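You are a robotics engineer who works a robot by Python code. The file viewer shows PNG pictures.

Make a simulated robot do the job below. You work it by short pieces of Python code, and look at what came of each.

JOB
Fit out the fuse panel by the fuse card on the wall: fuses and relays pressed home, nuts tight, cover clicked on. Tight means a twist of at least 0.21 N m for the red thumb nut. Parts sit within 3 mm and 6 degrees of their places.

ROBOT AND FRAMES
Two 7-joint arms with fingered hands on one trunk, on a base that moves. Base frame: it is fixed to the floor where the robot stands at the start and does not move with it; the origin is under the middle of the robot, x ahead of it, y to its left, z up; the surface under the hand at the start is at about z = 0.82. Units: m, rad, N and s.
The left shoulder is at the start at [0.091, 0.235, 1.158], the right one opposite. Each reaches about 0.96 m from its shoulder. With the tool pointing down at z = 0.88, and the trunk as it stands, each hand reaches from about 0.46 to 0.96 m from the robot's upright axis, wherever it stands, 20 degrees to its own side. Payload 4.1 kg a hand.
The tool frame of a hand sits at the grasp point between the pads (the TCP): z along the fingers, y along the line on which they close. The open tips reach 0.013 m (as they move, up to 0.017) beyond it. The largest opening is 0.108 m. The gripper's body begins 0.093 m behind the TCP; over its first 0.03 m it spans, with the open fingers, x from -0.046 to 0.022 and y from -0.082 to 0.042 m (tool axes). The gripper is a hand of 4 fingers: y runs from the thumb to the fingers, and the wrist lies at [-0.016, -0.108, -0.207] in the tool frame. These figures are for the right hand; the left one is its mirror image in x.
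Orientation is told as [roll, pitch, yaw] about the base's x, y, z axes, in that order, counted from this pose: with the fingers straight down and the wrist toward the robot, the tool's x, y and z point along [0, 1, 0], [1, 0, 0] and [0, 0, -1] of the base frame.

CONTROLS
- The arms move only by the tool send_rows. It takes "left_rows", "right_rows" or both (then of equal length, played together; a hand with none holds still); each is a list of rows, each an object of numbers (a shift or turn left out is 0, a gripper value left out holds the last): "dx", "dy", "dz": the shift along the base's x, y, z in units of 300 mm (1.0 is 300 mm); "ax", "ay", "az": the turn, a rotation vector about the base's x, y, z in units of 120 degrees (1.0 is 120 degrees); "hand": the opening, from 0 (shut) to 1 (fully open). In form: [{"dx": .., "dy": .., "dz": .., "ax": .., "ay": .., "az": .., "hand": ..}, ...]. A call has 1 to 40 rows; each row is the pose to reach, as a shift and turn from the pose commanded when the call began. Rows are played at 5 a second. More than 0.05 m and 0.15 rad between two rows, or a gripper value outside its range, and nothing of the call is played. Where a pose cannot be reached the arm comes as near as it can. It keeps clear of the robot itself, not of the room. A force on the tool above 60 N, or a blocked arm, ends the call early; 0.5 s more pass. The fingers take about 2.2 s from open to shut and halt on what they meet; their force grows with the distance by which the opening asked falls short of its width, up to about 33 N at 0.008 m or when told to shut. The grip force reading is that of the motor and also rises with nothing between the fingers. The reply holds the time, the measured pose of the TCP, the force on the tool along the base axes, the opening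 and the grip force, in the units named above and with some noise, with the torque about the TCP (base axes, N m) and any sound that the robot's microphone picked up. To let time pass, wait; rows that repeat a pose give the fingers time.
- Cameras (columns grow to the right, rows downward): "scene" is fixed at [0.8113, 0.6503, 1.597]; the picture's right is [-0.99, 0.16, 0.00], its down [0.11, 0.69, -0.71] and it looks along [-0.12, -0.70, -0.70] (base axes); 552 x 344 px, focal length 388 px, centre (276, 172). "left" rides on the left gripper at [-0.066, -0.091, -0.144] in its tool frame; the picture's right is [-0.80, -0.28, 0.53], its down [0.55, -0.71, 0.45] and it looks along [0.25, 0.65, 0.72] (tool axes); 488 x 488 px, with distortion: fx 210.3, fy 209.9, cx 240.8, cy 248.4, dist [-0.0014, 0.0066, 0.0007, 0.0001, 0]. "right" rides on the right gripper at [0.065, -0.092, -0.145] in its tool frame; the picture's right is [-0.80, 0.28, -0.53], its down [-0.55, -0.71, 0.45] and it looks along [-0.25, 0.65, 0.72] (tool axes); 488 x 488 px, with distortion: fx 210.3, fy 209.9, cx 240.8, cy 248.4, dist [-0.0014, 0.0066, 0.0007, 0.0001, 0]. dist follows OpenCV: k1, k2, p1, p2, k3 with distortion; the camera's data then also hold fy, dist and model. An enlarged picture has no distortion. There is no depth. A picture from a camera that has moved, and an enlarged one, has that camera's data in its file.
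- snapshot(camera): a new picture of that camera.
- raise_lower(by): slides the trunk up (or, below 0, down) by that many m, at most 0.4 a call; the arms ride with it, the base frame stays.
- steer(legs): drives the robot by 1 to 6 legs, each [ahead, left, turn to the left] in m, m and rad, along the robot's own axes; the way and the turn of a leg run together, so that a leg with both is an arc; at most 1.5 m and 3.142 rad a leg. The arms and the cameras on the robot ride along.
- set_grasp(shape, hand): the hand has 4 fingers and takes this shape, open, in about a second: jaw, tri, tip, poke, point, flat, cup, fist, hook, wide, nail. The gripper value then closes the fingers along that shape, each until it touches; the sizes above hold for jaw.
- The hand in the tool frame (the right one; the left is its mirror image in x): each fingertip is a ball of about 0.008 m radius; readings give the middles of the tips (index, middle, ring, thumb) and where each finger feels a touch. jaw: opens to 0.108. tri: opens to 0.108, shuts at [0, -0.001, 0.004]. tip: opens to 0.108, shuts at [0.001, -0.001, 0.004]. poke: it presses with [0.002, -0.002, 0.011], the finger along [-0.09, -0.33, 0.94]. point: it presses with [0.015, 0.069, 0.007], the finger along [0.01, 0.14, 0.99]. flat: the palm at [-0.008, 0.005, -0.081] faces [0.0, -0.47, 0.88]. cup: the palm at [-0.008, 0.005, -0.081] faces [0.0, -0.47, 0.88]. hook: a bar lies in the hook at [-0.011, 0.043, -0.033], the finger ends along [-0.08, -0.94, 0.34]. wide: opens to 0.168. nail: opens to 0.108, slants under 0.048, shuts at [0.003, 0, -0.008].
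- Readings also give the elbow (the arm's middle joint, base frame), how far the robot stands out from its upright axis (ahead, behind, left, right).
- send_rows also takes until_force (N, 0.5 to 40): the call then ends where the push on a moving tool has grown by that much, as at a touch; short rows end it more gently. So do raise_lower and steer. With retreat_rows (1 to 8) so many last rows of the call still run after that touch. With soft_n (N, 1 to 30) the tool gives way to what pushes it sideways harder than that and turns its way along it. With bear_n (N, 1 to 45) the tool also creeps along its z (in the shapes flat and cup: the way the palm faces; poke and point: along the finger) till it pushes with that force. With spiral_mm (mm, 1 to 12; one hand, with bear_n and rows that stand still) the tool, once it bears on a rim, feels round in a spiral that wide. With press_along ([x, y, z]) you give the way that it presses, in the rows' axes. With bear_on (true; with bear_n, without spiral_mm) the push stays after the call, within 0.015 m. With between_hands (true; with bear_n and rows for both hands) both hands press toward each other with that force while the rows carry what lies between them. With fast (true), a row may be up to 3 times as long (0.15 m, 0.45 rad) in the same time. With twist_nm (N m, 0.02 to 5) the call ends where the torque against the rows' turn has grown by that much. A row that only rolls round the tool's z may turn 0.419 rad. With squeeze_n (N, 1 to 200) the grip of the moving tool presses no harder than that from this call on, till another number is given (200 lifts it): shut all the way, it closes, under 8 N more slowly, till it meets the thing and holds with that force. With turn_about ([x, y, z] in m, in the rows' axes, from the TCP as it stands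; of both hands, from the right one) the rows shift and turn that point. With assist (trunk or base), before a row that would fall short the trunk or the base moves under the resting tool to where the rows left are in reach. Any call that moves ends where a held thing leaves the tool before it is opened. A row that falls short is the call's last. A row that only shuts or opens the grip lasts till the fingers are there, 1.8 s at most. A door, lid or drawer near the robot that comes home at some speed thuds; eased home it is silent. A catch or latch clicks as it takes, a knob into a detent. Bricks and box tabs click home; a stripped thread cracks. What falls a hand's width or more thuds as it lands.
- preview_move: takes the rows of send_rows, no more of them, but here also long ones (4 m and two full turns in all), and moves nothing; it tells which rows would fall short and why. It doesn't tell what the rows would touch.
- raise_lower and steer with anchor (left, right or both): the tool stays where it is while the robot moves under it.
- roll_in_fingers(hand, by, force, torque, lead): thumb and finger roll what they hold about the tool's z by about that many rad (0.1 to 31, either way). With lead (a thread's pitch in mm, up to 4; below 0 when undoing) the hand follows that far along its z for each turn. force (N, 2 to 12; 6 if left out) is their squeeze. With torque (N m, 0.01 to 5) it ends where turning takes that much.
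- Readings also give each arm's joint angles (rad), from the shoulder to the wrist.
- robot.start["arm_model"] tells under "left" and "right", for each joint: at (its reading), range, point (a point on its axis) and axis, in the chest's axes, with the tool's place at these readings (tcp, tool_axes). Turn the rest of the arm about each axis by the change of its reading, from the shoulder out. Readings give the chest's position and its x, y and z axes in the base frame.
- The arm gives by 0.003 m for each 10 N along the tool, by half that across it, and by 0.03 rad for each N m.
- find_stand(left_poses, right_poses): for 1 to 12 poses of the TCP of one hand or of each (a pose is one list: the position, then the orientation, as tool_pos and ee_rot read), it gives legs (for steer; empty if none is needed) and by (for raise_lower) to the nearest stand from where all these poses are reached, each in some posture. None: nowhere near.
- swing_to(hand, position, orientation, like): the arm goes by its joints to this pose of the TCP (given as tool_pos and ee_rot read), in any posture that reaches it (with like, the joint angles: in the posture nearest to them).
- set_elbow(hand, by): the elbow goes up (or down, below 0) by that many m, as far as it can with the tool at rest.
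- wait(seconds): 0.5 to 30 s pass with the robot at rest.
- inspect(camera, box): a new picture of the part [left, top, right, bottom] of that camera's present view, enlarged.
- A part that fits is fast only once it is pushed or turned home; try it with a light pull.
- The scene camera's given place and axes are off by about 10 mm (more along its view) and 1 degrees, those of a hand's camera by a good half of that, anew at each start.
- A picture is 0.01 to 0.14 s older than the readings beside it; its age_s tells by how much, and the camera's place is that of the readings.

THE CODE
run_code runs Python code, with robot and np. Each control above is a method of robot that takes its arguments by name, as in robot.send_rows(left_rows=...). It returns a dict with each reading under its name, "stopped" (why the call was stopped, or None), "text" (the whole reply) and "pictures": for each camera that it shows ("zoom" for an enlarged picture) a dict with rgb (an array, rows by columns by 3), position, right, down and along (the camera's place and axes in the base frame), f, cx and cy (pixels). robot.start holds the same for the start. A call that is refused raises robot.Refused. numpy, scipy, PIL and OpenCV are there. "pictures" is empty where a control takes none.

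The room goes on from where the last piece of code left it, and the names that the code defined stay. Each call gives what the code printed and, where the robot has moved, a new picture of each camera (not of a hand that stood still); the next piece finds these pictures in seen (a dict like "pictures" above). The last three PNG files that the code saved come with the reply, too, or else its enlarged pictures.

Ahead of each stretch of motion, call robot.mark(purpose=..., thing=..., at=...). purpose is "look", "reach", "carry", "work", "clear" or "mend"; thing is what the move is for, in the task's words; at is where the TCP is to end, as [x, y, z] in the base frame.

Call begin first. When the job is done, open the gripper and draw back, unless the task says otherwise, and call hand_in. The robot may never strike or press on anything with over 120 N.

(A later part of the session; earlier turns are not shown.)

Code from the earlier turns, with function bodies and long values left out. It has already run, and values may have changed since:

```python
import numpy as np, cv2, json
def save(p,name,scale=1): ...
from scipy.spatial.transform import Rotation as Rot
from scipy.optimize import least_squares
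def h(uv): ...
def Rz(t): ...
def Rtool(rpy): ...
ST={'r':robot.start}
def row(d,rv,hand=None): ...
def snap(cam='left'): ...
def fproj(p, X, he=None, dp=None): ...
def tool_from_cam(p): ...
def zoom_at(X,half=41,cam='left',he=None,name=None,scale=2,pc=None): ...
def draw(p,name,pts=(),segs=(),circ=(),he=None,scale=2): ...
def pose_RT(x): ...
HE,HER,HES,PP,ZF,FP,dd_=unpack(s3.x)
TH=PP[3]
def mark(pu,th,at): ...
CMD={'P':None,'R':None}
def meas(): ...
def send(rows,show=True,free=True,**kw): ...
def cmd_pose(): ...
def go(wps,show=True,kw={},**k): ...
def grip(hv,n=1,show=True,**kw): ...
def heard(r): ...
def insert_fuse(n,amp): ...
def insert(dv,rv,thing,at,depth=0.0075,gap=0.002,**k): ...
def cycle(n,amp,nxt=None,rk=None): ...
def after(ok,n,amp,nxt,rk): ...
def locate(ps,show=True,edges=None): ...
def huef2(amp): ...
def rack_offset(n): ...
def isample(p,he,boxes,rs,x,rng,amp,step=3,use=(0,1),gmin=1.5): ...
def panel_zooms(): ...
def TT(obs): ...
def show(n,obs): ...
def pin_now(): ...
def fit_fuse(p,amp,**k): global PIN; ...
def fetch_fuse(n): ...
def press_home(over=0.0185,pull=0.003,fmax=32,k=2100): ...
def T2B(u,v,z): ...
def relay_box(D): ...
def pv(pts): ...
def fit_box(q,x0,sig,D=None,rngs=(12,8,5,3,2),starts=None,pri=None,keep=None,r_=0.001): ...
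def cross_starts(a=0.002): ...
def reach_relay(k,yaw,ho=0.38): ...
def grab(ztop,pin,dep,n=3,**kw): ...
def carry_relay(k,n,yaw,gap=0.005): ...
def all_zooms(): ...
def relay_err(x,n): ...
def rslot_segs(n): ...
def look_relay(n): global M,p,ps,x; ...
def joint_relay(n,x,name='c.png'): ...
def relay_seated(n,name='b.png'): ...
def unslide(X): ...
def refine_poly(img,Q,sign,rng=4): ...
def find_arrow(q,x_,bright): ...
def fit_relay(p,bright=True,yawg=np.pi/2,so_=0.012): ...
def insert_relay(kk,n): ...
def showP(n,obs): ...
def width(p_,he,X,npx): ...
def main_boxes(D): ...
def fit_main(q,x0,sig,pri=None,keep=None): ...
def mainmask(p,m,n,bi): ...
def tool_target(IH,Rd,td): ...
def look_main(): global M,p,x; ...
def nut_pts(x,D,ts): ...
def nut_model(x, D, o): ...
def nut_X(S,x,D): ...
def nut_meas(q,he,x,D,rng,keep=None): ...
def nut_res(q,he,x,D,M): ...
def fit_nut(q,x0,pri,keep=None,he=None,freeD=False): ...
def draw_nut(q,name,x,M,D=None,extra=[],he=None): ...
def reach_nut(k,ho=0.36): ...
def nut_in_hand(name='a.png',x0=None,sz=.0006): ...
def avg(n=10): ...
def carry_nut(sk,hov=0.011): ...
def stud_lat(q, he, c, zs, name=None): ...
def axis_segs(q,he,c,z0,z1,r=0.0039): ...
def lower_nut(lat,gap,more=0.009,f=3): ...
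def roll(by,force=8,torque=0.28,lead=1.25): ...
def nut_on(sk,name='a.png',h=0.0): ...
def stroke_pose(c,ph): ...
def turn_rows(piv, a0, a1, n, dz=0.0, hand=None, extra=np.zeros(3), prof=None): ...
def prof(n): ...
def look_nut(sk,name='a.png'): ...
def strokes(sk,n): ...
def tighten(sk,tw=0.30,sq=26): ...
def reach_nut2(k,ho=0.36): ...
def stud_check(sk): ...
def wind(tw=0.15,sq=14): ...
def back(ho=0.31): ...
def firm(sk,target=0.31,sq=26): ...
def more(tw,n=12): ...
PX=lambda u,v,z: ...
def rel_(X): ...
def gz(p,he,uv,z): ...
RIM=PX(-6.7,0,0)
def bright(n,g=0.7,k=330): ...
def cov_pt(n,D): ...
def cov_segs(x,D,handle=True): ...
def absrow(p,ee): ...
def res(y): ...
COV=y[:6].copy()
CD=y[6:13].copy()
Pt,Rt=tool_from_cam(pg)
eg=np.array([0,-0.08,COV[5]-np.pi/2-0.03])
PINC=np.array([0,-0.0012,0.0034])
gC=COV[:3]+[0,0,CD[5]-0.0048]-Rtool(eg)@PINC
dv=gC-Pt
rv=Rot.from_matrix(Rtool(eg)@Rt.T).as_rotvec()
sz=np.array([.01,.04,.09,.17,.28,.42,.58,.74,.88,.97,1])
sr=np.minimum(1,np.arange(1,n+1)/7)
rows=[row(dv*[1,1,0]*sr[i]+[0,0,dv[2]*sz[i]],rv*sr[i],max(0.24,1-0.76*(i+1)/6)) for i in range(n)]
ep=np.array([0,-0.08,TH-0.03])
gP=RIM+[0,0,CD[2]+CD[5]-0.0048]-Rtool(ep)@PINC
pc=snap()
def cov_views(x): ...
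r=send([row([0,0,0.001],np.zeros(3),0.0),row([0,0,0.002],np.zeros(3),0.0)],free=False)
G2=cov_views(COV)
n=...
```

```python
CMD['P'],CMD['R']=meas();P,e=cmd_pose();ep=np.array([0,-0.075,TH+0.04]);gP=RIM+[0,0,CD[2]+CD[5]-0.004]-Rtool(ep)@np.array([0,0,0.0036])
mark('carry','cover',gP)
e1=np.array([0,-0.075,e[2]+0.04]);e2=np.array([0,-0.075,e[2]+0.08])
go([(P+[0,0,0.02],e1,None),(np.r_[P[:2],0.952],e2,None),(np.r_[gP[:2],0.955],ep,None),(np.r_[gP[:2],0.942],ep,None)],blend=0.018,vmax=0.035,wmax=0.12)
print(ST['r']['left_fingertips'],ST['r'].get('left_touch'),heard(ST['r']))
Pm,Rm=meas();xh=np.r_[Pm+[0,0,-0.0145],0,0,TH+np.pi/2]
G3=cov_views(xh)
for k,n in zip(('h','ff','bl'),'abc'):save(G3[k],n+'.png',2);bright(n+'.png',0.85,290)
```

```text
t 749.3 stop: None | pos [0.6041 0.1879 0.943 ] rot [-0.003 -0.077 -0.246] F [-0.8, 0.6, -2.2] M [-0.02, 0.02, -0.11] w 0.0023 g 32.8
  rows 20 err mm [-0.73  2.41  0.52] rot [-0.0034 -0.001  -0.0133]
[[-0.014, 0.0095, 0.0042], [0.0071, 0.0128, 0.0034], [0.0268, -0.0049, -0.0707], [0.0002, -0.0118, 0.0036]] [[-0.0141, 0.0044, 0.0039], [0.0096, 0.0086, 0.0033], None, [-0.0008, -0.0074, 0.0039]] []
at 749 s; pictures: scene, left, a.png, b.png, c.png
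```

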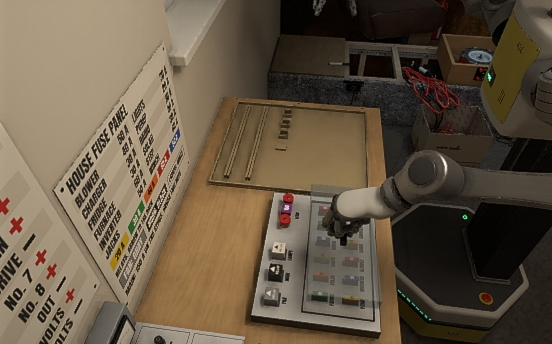

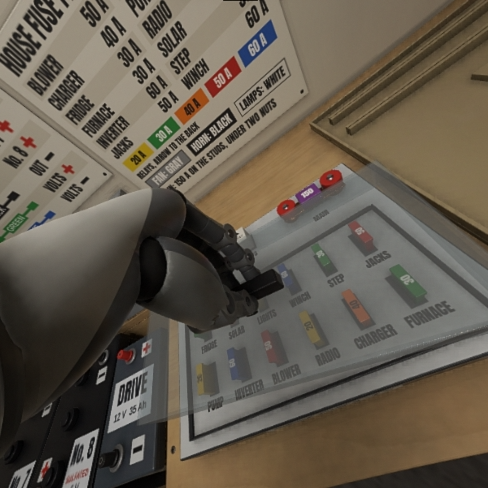

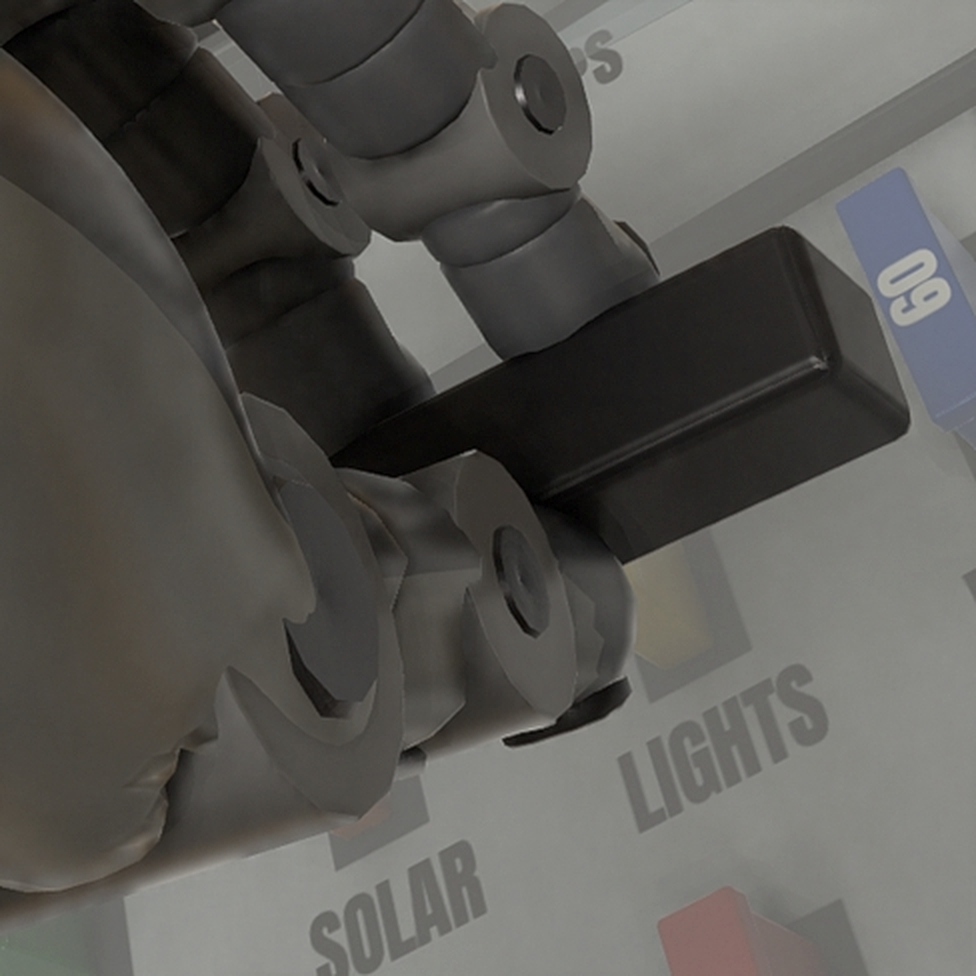

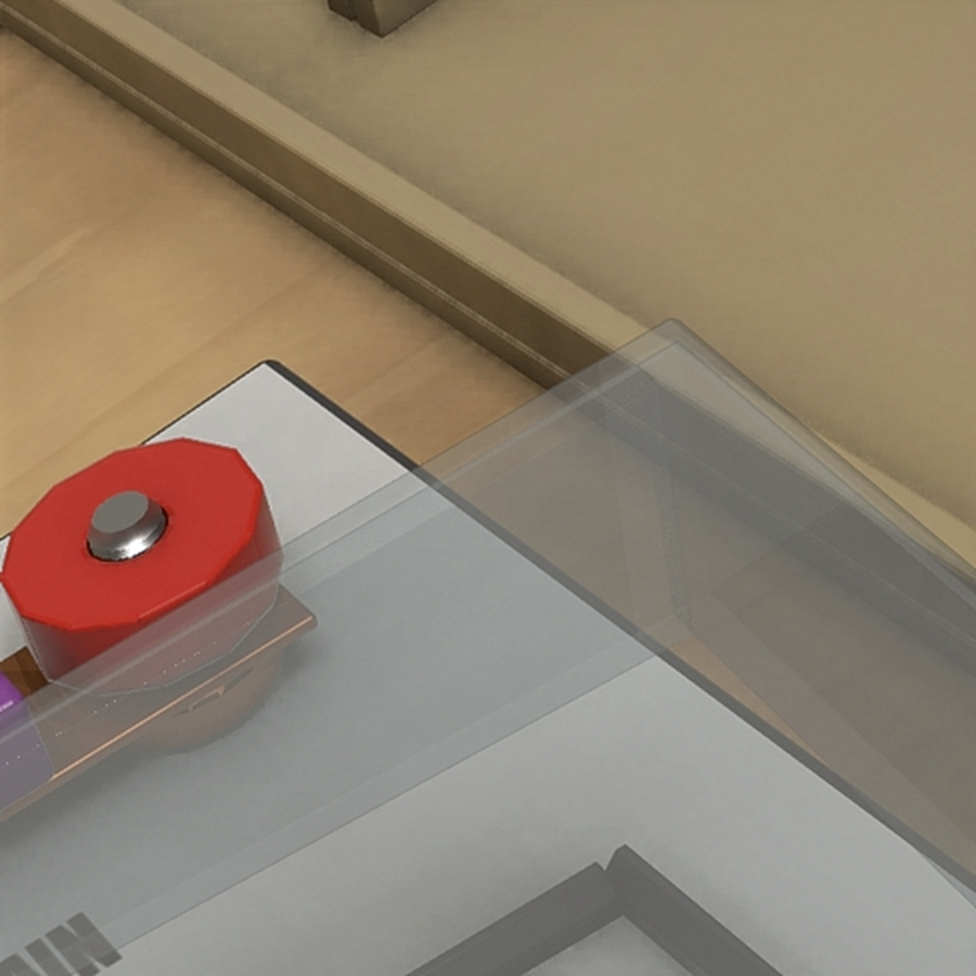

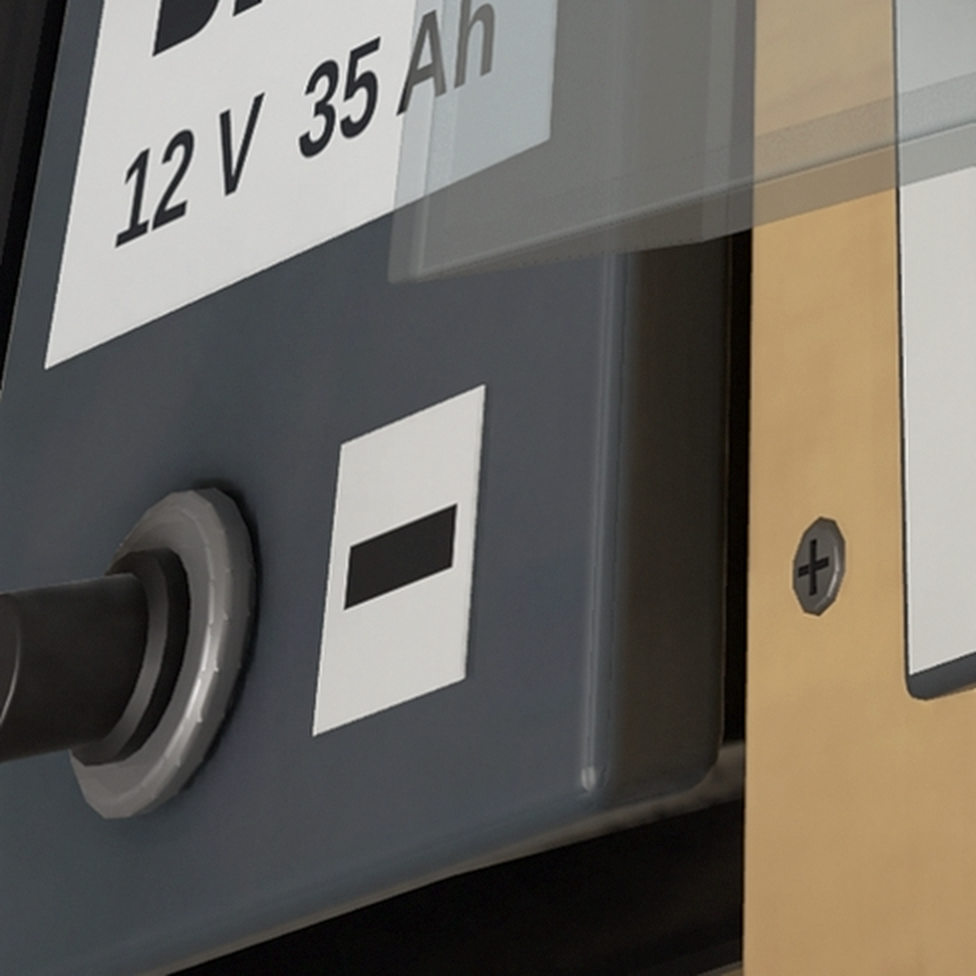

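```python
pts3=[(G3['h'],HE,('h',-1,-1,0),(788,220)),(G3['h'],HE,('h',-1,1,0),(832,372)),(G3['h'],HE,('h',-1,1,1),(914,428)),(G3['ff'],HE,('c',-1,-1,0),(672,316)),(G3['ff'],HE,('i',-1,-1,1),(690,637)),(G3['bl'],HE,('c',1,1,0),(387,284)),(G3['bl'],HE,('c',1,1,1),(703,243))]
def fit_cov(pts,x0,free_cam=False):
    def res(y):
        R,t=pose_RT(y[:6]);r=[(fproj(p,t+R@cov_pt(n,CD),he,y[6:12] if he is HE else None)[0]-h(uv))/(1.5 if he is HE else 1.0) for p,he,n,uv in pts]
        return np.r_[np.concatenate(r),y[6:12]/(np.r_[[.001]*3,[.003]*3] if free_cam else 1e-6)]
    s_=least_squares(res,np.r_[x0,np.zeros(6)],x_scale=0.001);x=s_.x[:6];R,t=pose_RT(x)
    print('centre of bottom vs rim',np.round((t-R[:,2]*CD[2]-RIM)@Rz(TH)*1000,2),'normal(u,v)',np.round(R[:,2]@Rz(TH),4)[:2],'yaw',round(x[5]-TH-np.pi/2,4),'cam',np.round(s_.x[6:]*1000,1));print('  res',np.round(s_.fun[:-6],1))
    return x
x3=fit_cov(pts3,xh)
R,t=pose_RT(x3)
G3['s1']=zoom_at(t+R@[0.145,0,-0.015],31,cam='scene');save(G3['s1'],'a.png',2)
G3['s2']=zoom_at(t+R@[-0.145,0,-0.015],31,cam='scene');save(G3['s2'],'b.png',2)
Gn=cov_views(xh);save(Gn['ff'],'c.png',2)
```

```text
centre of bottom vs rim [ 0.33 -1.14 43.57] normal(u,v) [-0.0362  0.0175] yaw -0.0888 cam [-0. -0.  0.  0.  0. -0.]
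  res [-0.6  0.9  0.3 -2.2  1.1  2.1 -1.  -0.1  0.5 -0.3 -0.4  0.1 -0.1 -0.6]
at 749 s; pictures: a.png, b.png, c.png
```

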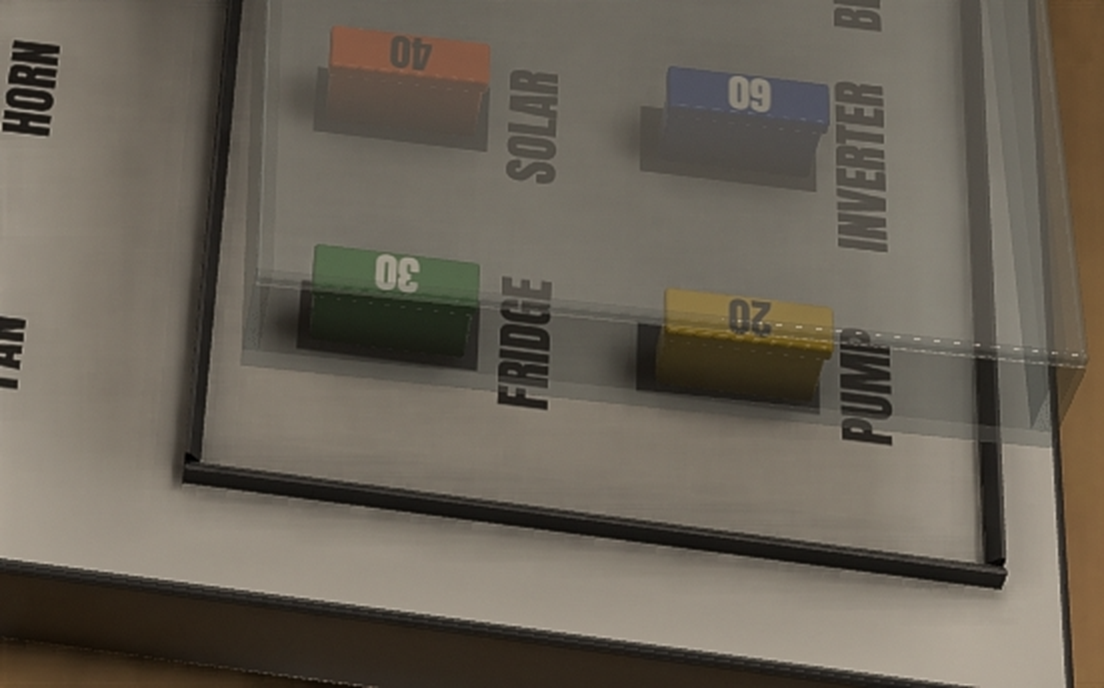

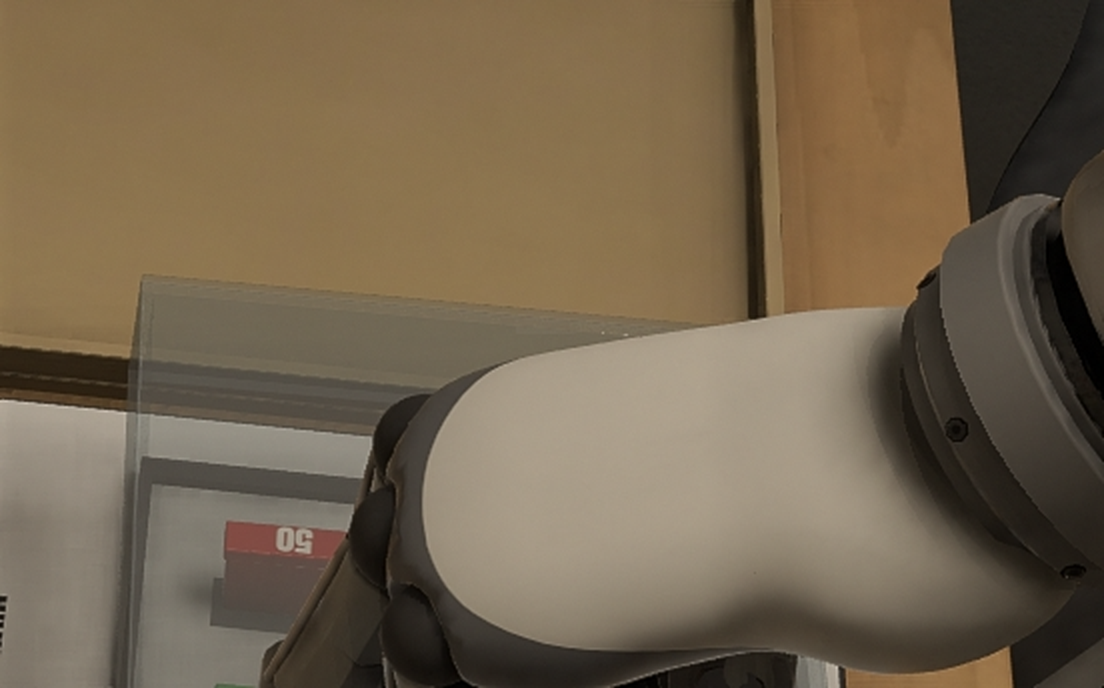

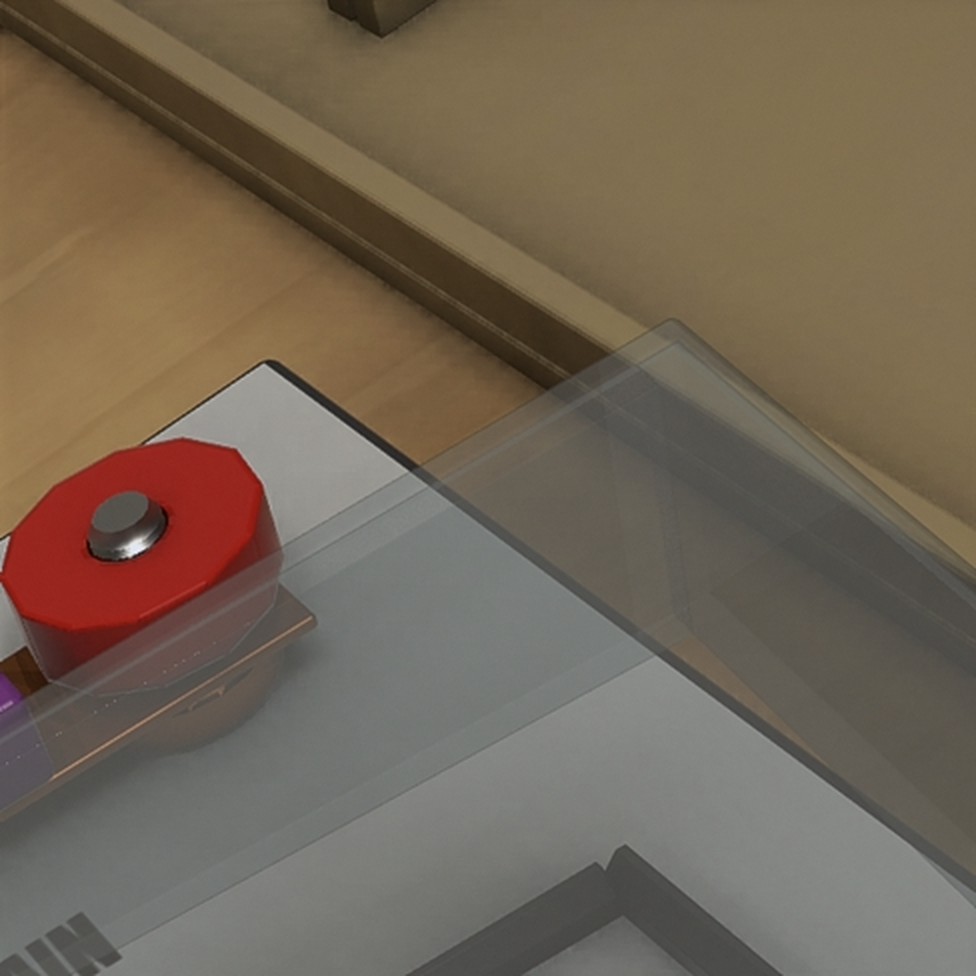

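```python
pts3s=[(G3['s1'],HES,('c',1,-1,1),(241,365)),(G3['s1'],HES,('c',1,1,0),(1087,353)),(G3['s1'],HES,('c',1,1,1),(1051,447)),(G3['s2'],HES,('c',-1,-1,0),(143,274))]
x3=fit_cov(pts3+pts3s,x3,True)
draw(G3['s1'],'a.png',segs=cov_segs(x3,CD),he=HES)
def cov_move(x,gap):
    R,t=pose_RT(x);Rd=Rz(TH+np.pi/2);td=RIM+[0,0,CD[2]+gap];Pm,Rm=meas();dR=Rd@R.T
    return td+dR@(Pm-t)-Pm,Rot.from_matrix(dR).as_rotvec()
dv,rv=cov_move(x3,0.012);print(dv@Rz(TH)*1000,rv@Rz(TH))
dv2,rv2=cov_move(x3,-0.02)
print(robot.preview_move(left_rows=[row(dv,rv),row(dv2,rv2)])['text']);print(ST['r']['left_joint angles'],[j['range'] for j in robot.start['arm_model']['left']['joints']] if 'joints' in robot.start['arm_model']['left'] else robot.start['arm_model']['left'].keys())
```

```text
centre of bottom vs rim [-0.87  2.14 47.03] normal(u,v) [-0.0028 -0.0061] yaw 0.0139 cam [  4.7 -10.5   3.7  22.6   5.   93. ]
  res [ 2.  -4.1  2.8 -8.5  3.7 -2.6 -5.4  2.9 -1.8  2.2 -0.8  3.1  0.1  5.6 -3.6 -3.2 -3.4  7.1 -2.7  2.7 14.9 -4.5]
[  1.0025  -1.8734 -35.0343] [-0.0061  0.0028 -0.0139]
every row is in reach
left fingertips at the last pose, as now bent (base frame): [[0.61, 0.169, 0.872], [0.62, 0.189, 0.872], [0.602, 0.214, 0.945], [0.593, 0.188, 0.87]]
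[1.363, 1.95, -1.782, 2.295, 0.792, -0.581, 1.164] dict_keys(['at', 'range', 'point', 'axis', 'slides', 'tcp', 'tool_axes'])
at 749 s; pictures: scene, a.png
```

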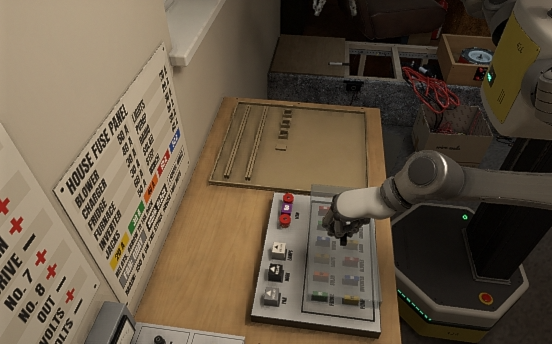

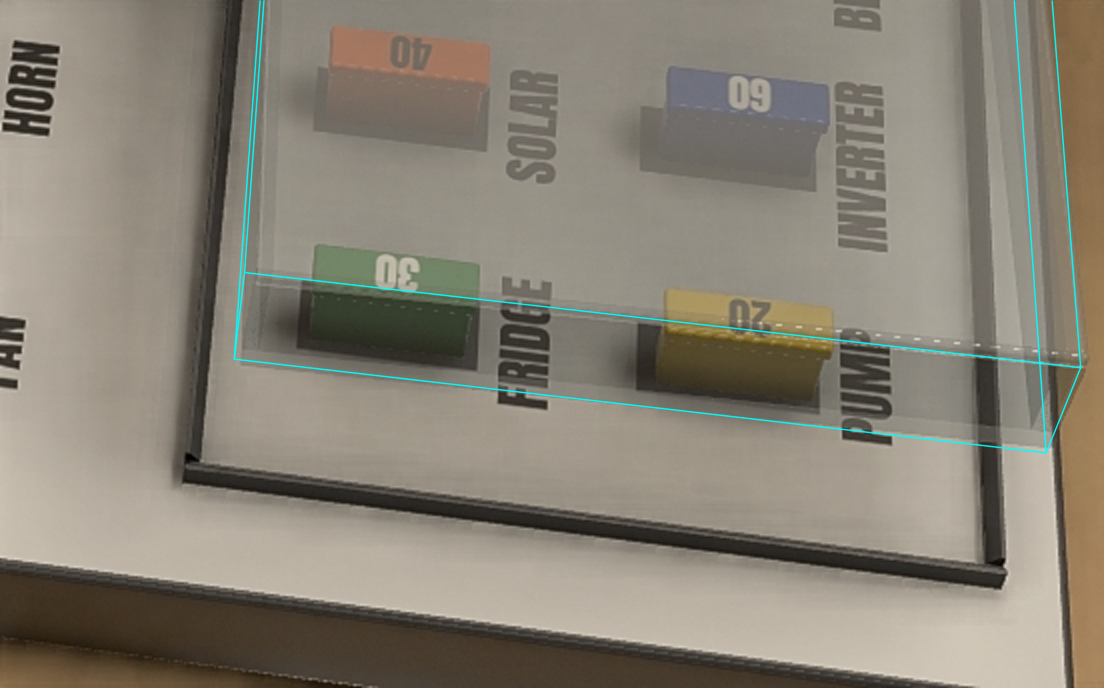

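```python
for k in('h','ff','bl','s1','s2'):print(k,G3[k].get('age_s'),[kk for kk in G3[k].keys()] if k=='h' else '')
for i in range(3):print([snap(c).get('age_s') for c in('left','scene','right')])
xs=fit_cov(pts3s,x3);draw(G3['s1'],'a.png',segs=cov_segs(xs,CD),he=HES)
print(robot.start['arm_model']['left']['range'])
```

```text
h 0.032 ['position', 'right', 'down', 'along', 'f', 'cx', 'cy', 'age_s', 'rgb', '_R']
ff 0.032 
bl 0.032 
s1 0.094 
s2 0.094 
[0.032, 0.094, 0.017]
[0.032, 0.094, 0.017]
[0.032, 0.094, 0.017]
centre of bottom vs rim [ 1.94  2.44 46.08] normal(u,v) [-0.0152 -0.0205] yaw 0.0403 cam [0. 0. 0. 0. 0. 0.]
  res [-0.6 -0.2  0.5  1.6  0.1 -1.7  0.   0.3]
[[-1.15192, 2.96706], [-0.40143, 2.56563], [-2.56563, 2.56563], [0.03491, 2.51327], [-2.86234, 2.86234], [-2.00713, 2.00713], [-3.00197, 3.00197]]
at 749 s; pictures: a.png
```

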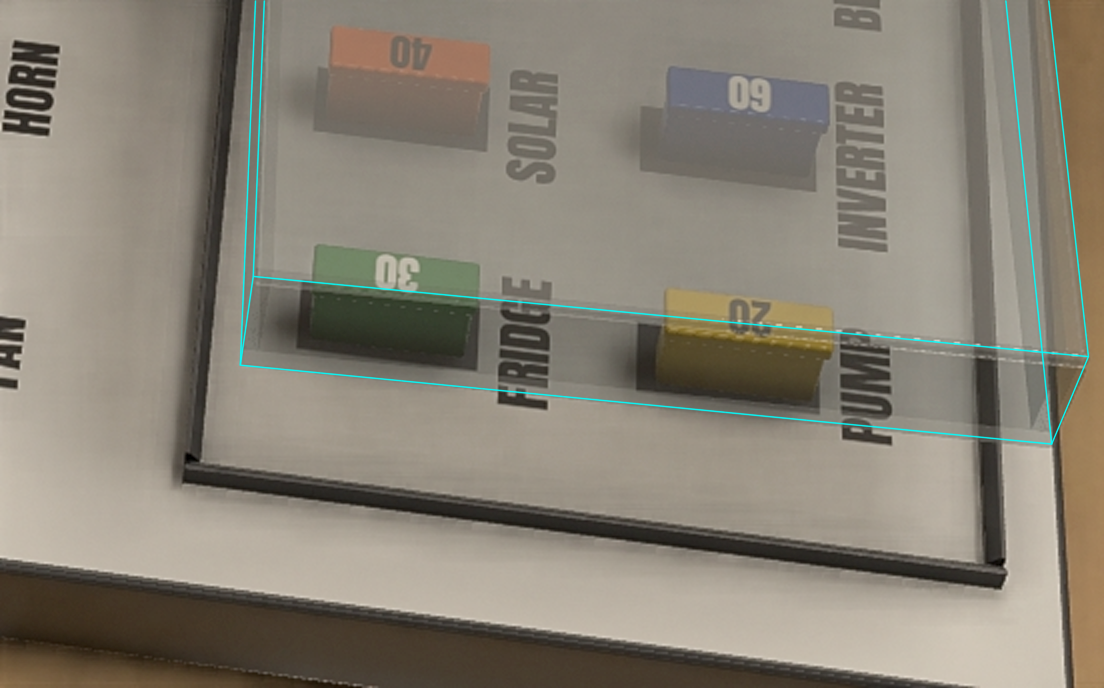

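```python
P,e=cmd_pose();mark('mend','cover',P)
r=send([dict(hand=0.0)]*4,free=False,squeeze_n=14);print(r['left_fingertips'],r.get('left_touch'),heard(r))
def cov_look(x):
    G=cov_views(x);R,t=pose_RT(x)
    G['s1']=zoom_at(t+R@[0.145,0,-0.015],31,cam='scene');G['s2']=zoom_at(t+R@[-0.145,0,-0.015],31,cam='scene')
    print('ages',G['ff']['age_s'],G['s1']['age_s']);return G
xh=np.r_[RIM+[0,0,CD[2]+0.046],0,0,TH+np.pi/2]
G4=cov_look(xh)
for k,n in zip(('ff','bl','s1'),'abc'):save(G4[k],n+'.png',2);bright(n+'.png',0.85,290)
```

```text
t 750.6 stop: None | pos [0.6043 0.1875 0.9425] rot [-0.004 -0.074 -0.24 ] F [0.1, -0.3, -2.2] M [0.02, 0.02, -0.02] w 0.0053 g 14.1
[[-0.0078, 0.0126, 0.0052], [0.0092, 0.0118, 0.0042], [0.0268, -0.0049, -0.0707], [0.0002, -0.0118, 0.0036]] [[-0.0093, 0.0079, 0.0041], [0.0093, 0.007, 0.0042], None, [-0.0002, -0.0074, 0.0037]] []
ages 0.028 0.057
at 751 s; pictures: scene, a.png, b.png, c.png
```

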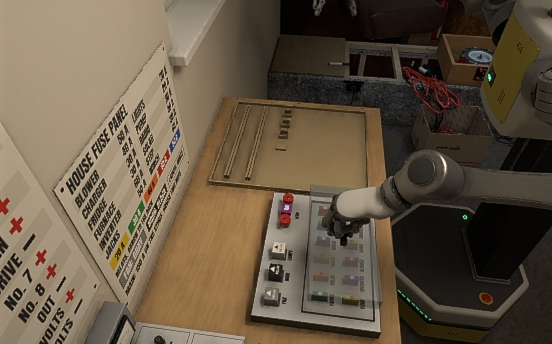

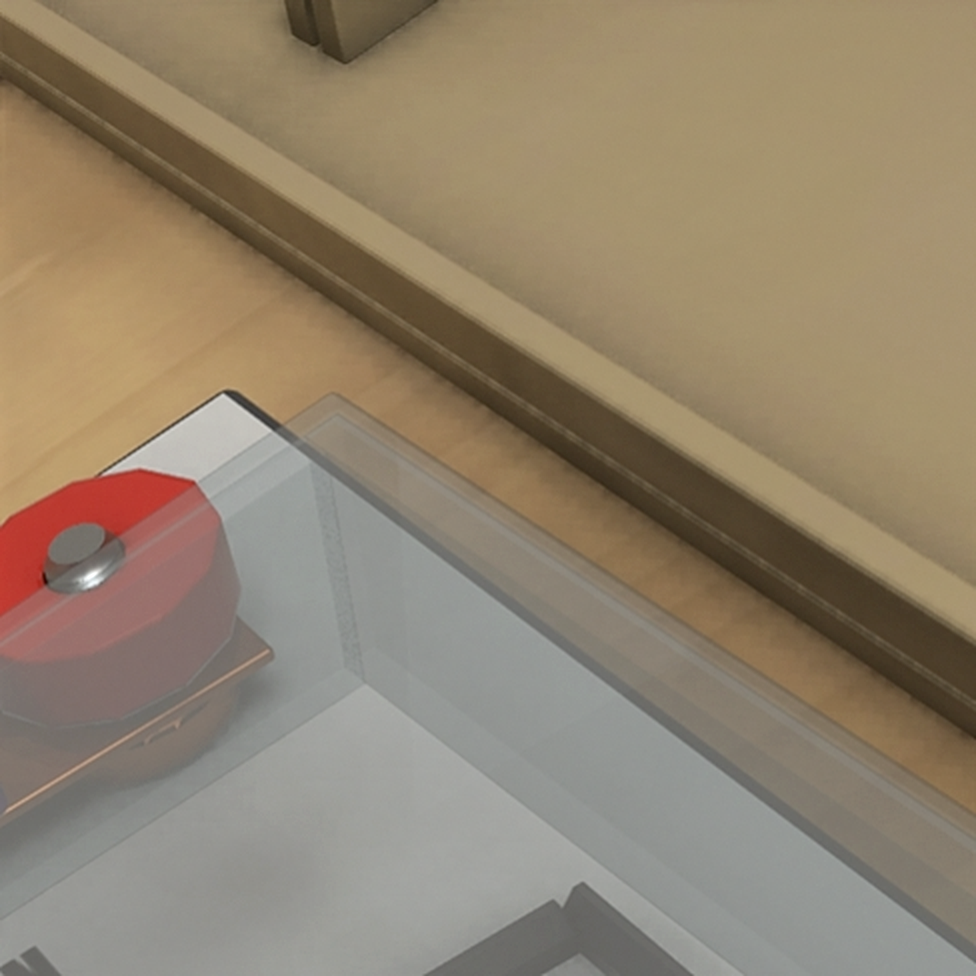

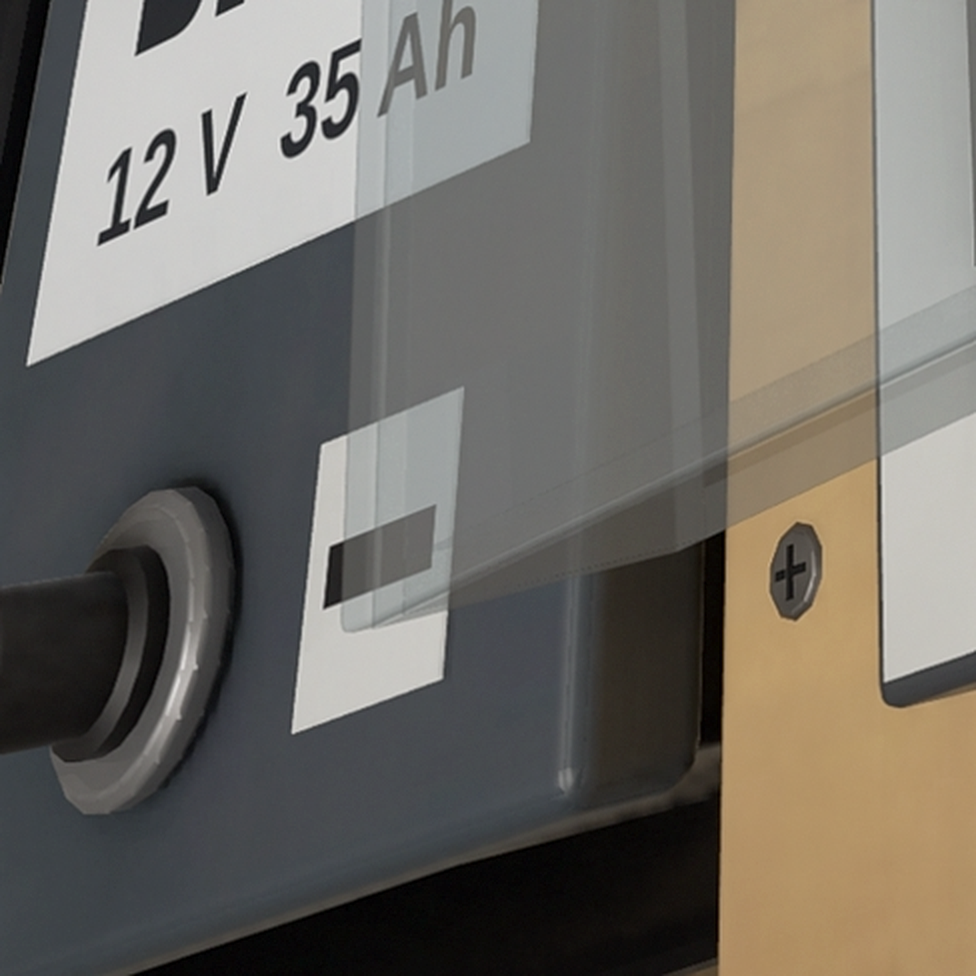

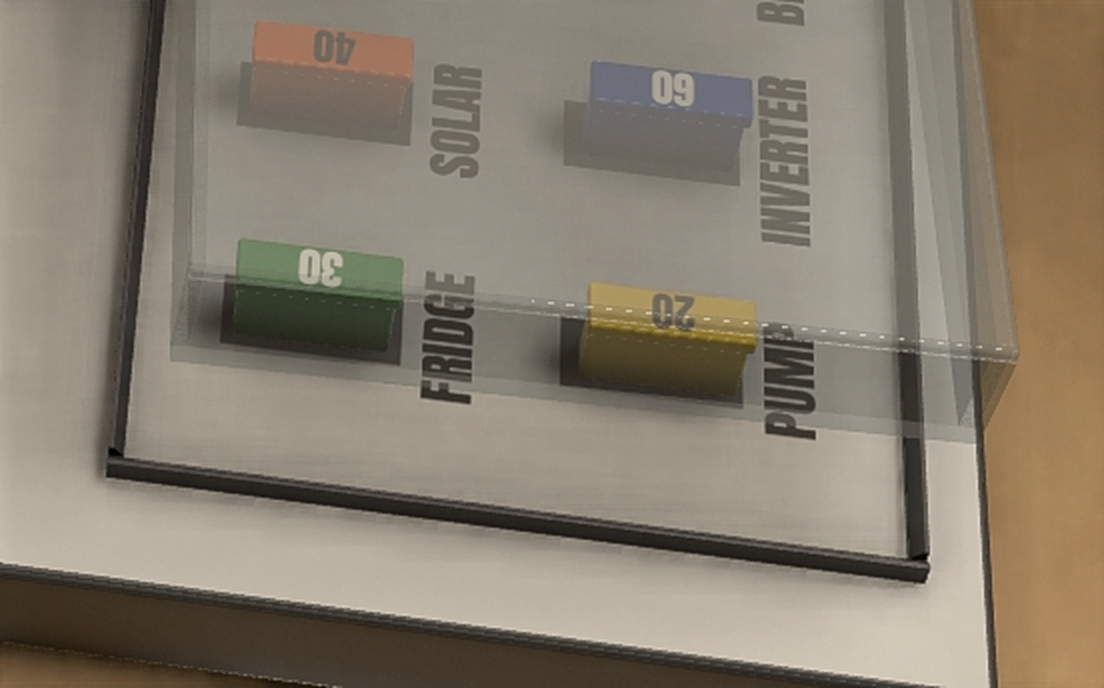

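```python
pts4=[(G4['ff'],HE,('c',-1,-1,0),(333,391)),(G4['ff'],HE,('i',-1,-1,1),(365,685)),(G4['bl'],HE,('c',1,1,0),(340,633)),(G4['bl'],HE,('c',1,1,1),(675,552))]
pts4s=[(G4['s1'],HES,('c',1,-1,1),(170,360)),(G4['s1'],HES,('c',1,1,0),(1018,347)),(G4['s1'],HES,('c',1,1,1),(980,442))]
save(G4['h'],'a.png',2);bright('a.png',0.75,320);save(G4['s2'],'b.png',2)
x4=fit_cov(pts4+pts4s,xh,True)
```

```text
centre of bottom vs rim [ 3.35  2.68 42.8 ] normal(u,v) [-0.0446 -0.0435] yaw 0.0569 cam [ 0.3  0.1  0.1  1.3 -0.4 -1.4]
  res [ 0.1  0.1 -0.1  0.  -0.4  0.1  0.4 -0.3  0.3  0.4  0.8  1.  -1.1 -1.4]
at 751 s; pictures: a.png, b.png
```

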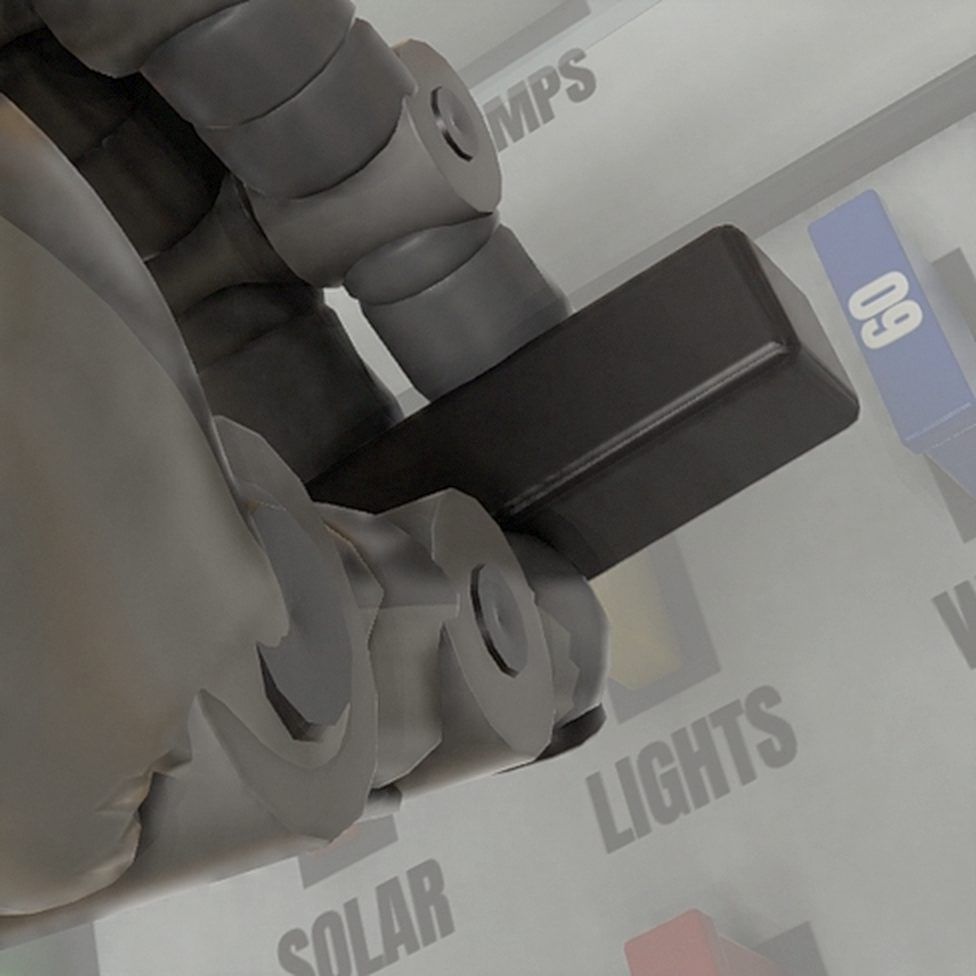

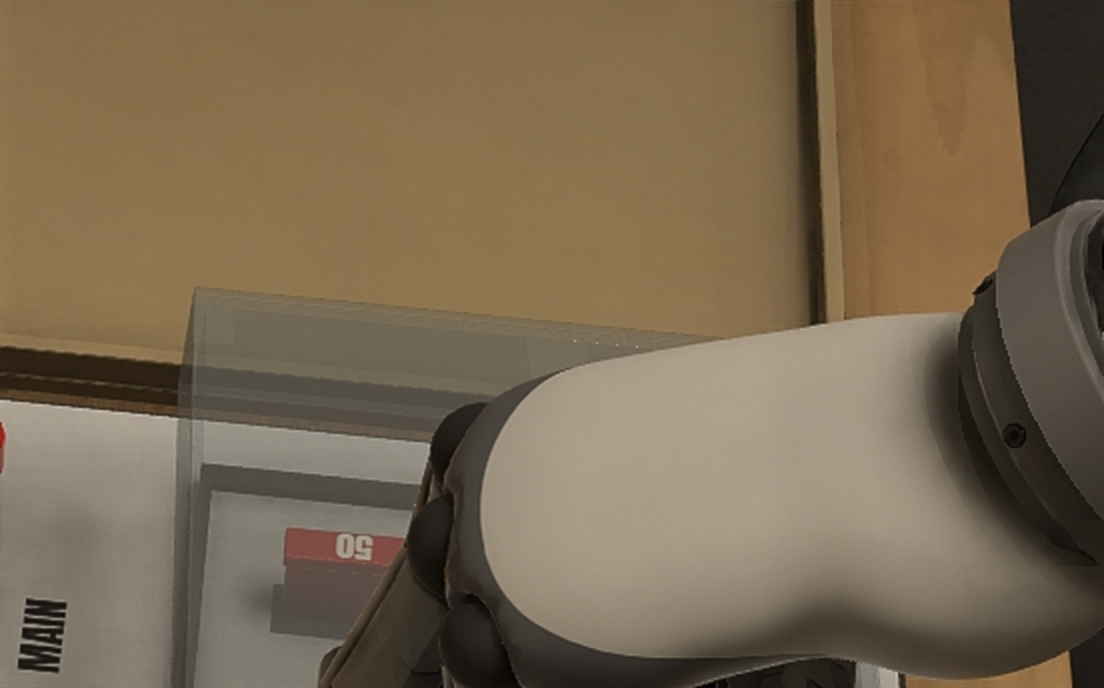

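```python
pts4+=[(G4['h'],HE,('h',-1,-1,0),(732,218)),(G4['h'],HE,('h',-1,1,0),(794,352)),(G4['h'],HE,('h',-1,1,1),(864,414))]
pts4s+=[(G4['s2'],HES,('c',-1,-1,0),(196,287))]
x4=fit_cov(pts4+pts4s,x4,True)
xo=fit_cov(pts4,x4);Pt,Rt=tool_from_cam(G4['h']);R,t=pose_RT(xo);print('handle top in tool',(t+R[:,2]*CD[5]-Pt)@Rt*1000)
dv,rv=cov_move(x4,0.013);print(dv@Rz(TH)*1000,rv@Rz(TH))
dv2,rv2=cov_move(x4,-0.025)
print(robot.preview_move(left_rows=[row(dv,rv),row(dv2,rv2)])['text'])
```

```text
centre of bottom vs rim [ 2.57  2.11 43.69] normal(u,v) [-0.0421 -0.0329] yaw 0.0524 cam [-0.2 -0.8  1.   0.   0.3 -1.5]
  res [-0.6 -0.1  0.4 -0.  -0.7 -0.   0.4 -0.2 -0.8  0.4  0.  -1.9  1.4  1.8  0.6 -0.5  0.7  1.9 -1.  -1.4 -0.4  0.5]
centre of bottom vs rim [ 2.54  3.14 42.7 ] normal(u,v) [-0.0443 -0.0339] yaw 0.054 cam [-0. -0. -0. -0.  0. -0.]
  res [-0.6 -0.2  0.1 -0.1 -0.6  0.   0.4 -0.4 -0.7  0.5  0.1 -1.7  1.4  1.9]
handle top in tool [-1.4635  0.5171  1.0448]
[ -0.5147  -0.5524 -30.6619] [-0.0318  0.0429 -0.0524]
every row is in reach
left fingertips at the last pose, as now bent (base frame): [[0.614, 0.175, 0.869], [0.618, 0.192, 0.869], [0.605, 0.217, 0.943], [0.592, 0.19, 0.869]]
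at 751 s; pictures: scene
```

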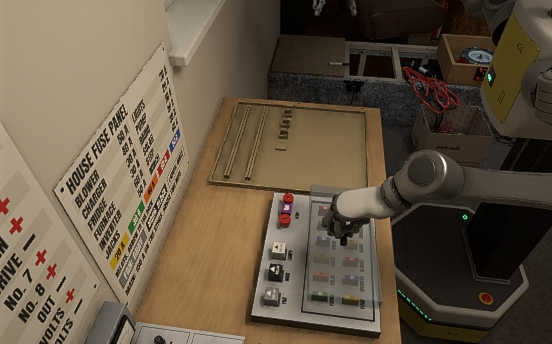

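```python
mark('carry','cover',meas()[0]+dv+[0,0,-0.013])
sr=[0.2,0.55,0.88,1,1,1];sz=[0.05,0.18,0.4,0.68,0.9,1]
r=send([row(dv*[1,1,0]*a+[0,0,dv[2]*b],rv*a) for a,b in zip(sr,sz)],until_force=5);print(r['left_fingertips'],r.get('left_touch'),heard(r))
xh=np.r_[RIM+[0,0,CD[2]+0.013],0,0,TH+np.pi/2]
G5=cov_look(xh)
for k,n in zip(('ff','bl','s1'),'abc'):save(G5[k],n+'.png',2);bright(n+'.png',0.85,290)
```

```text
t 752.6 stop: None | pos [0.6032 0.1871 0.9112] rot [-0.037 -0.037 -0.289] F [0.8, 0.8, -2.5] M [0.02, -0.02, -0.02] w 0.0054 g 13.6
[[-0.0101, 0.0121, 0.0036], [0.0085, 0.0135, 0.0042], [0.0268, -0.0049, -0.0707], [0.0002, -0.0118, 0.0036]] [[-0.0096, 0.0065, 0.0033], [0.0094, 0.0069, 0.004], None, [0.0001, -0.0069, 0.0044]] []
ages 0.036 0.098
at 753 s; pictures: scene, left, a.png, b.png, c.png
```

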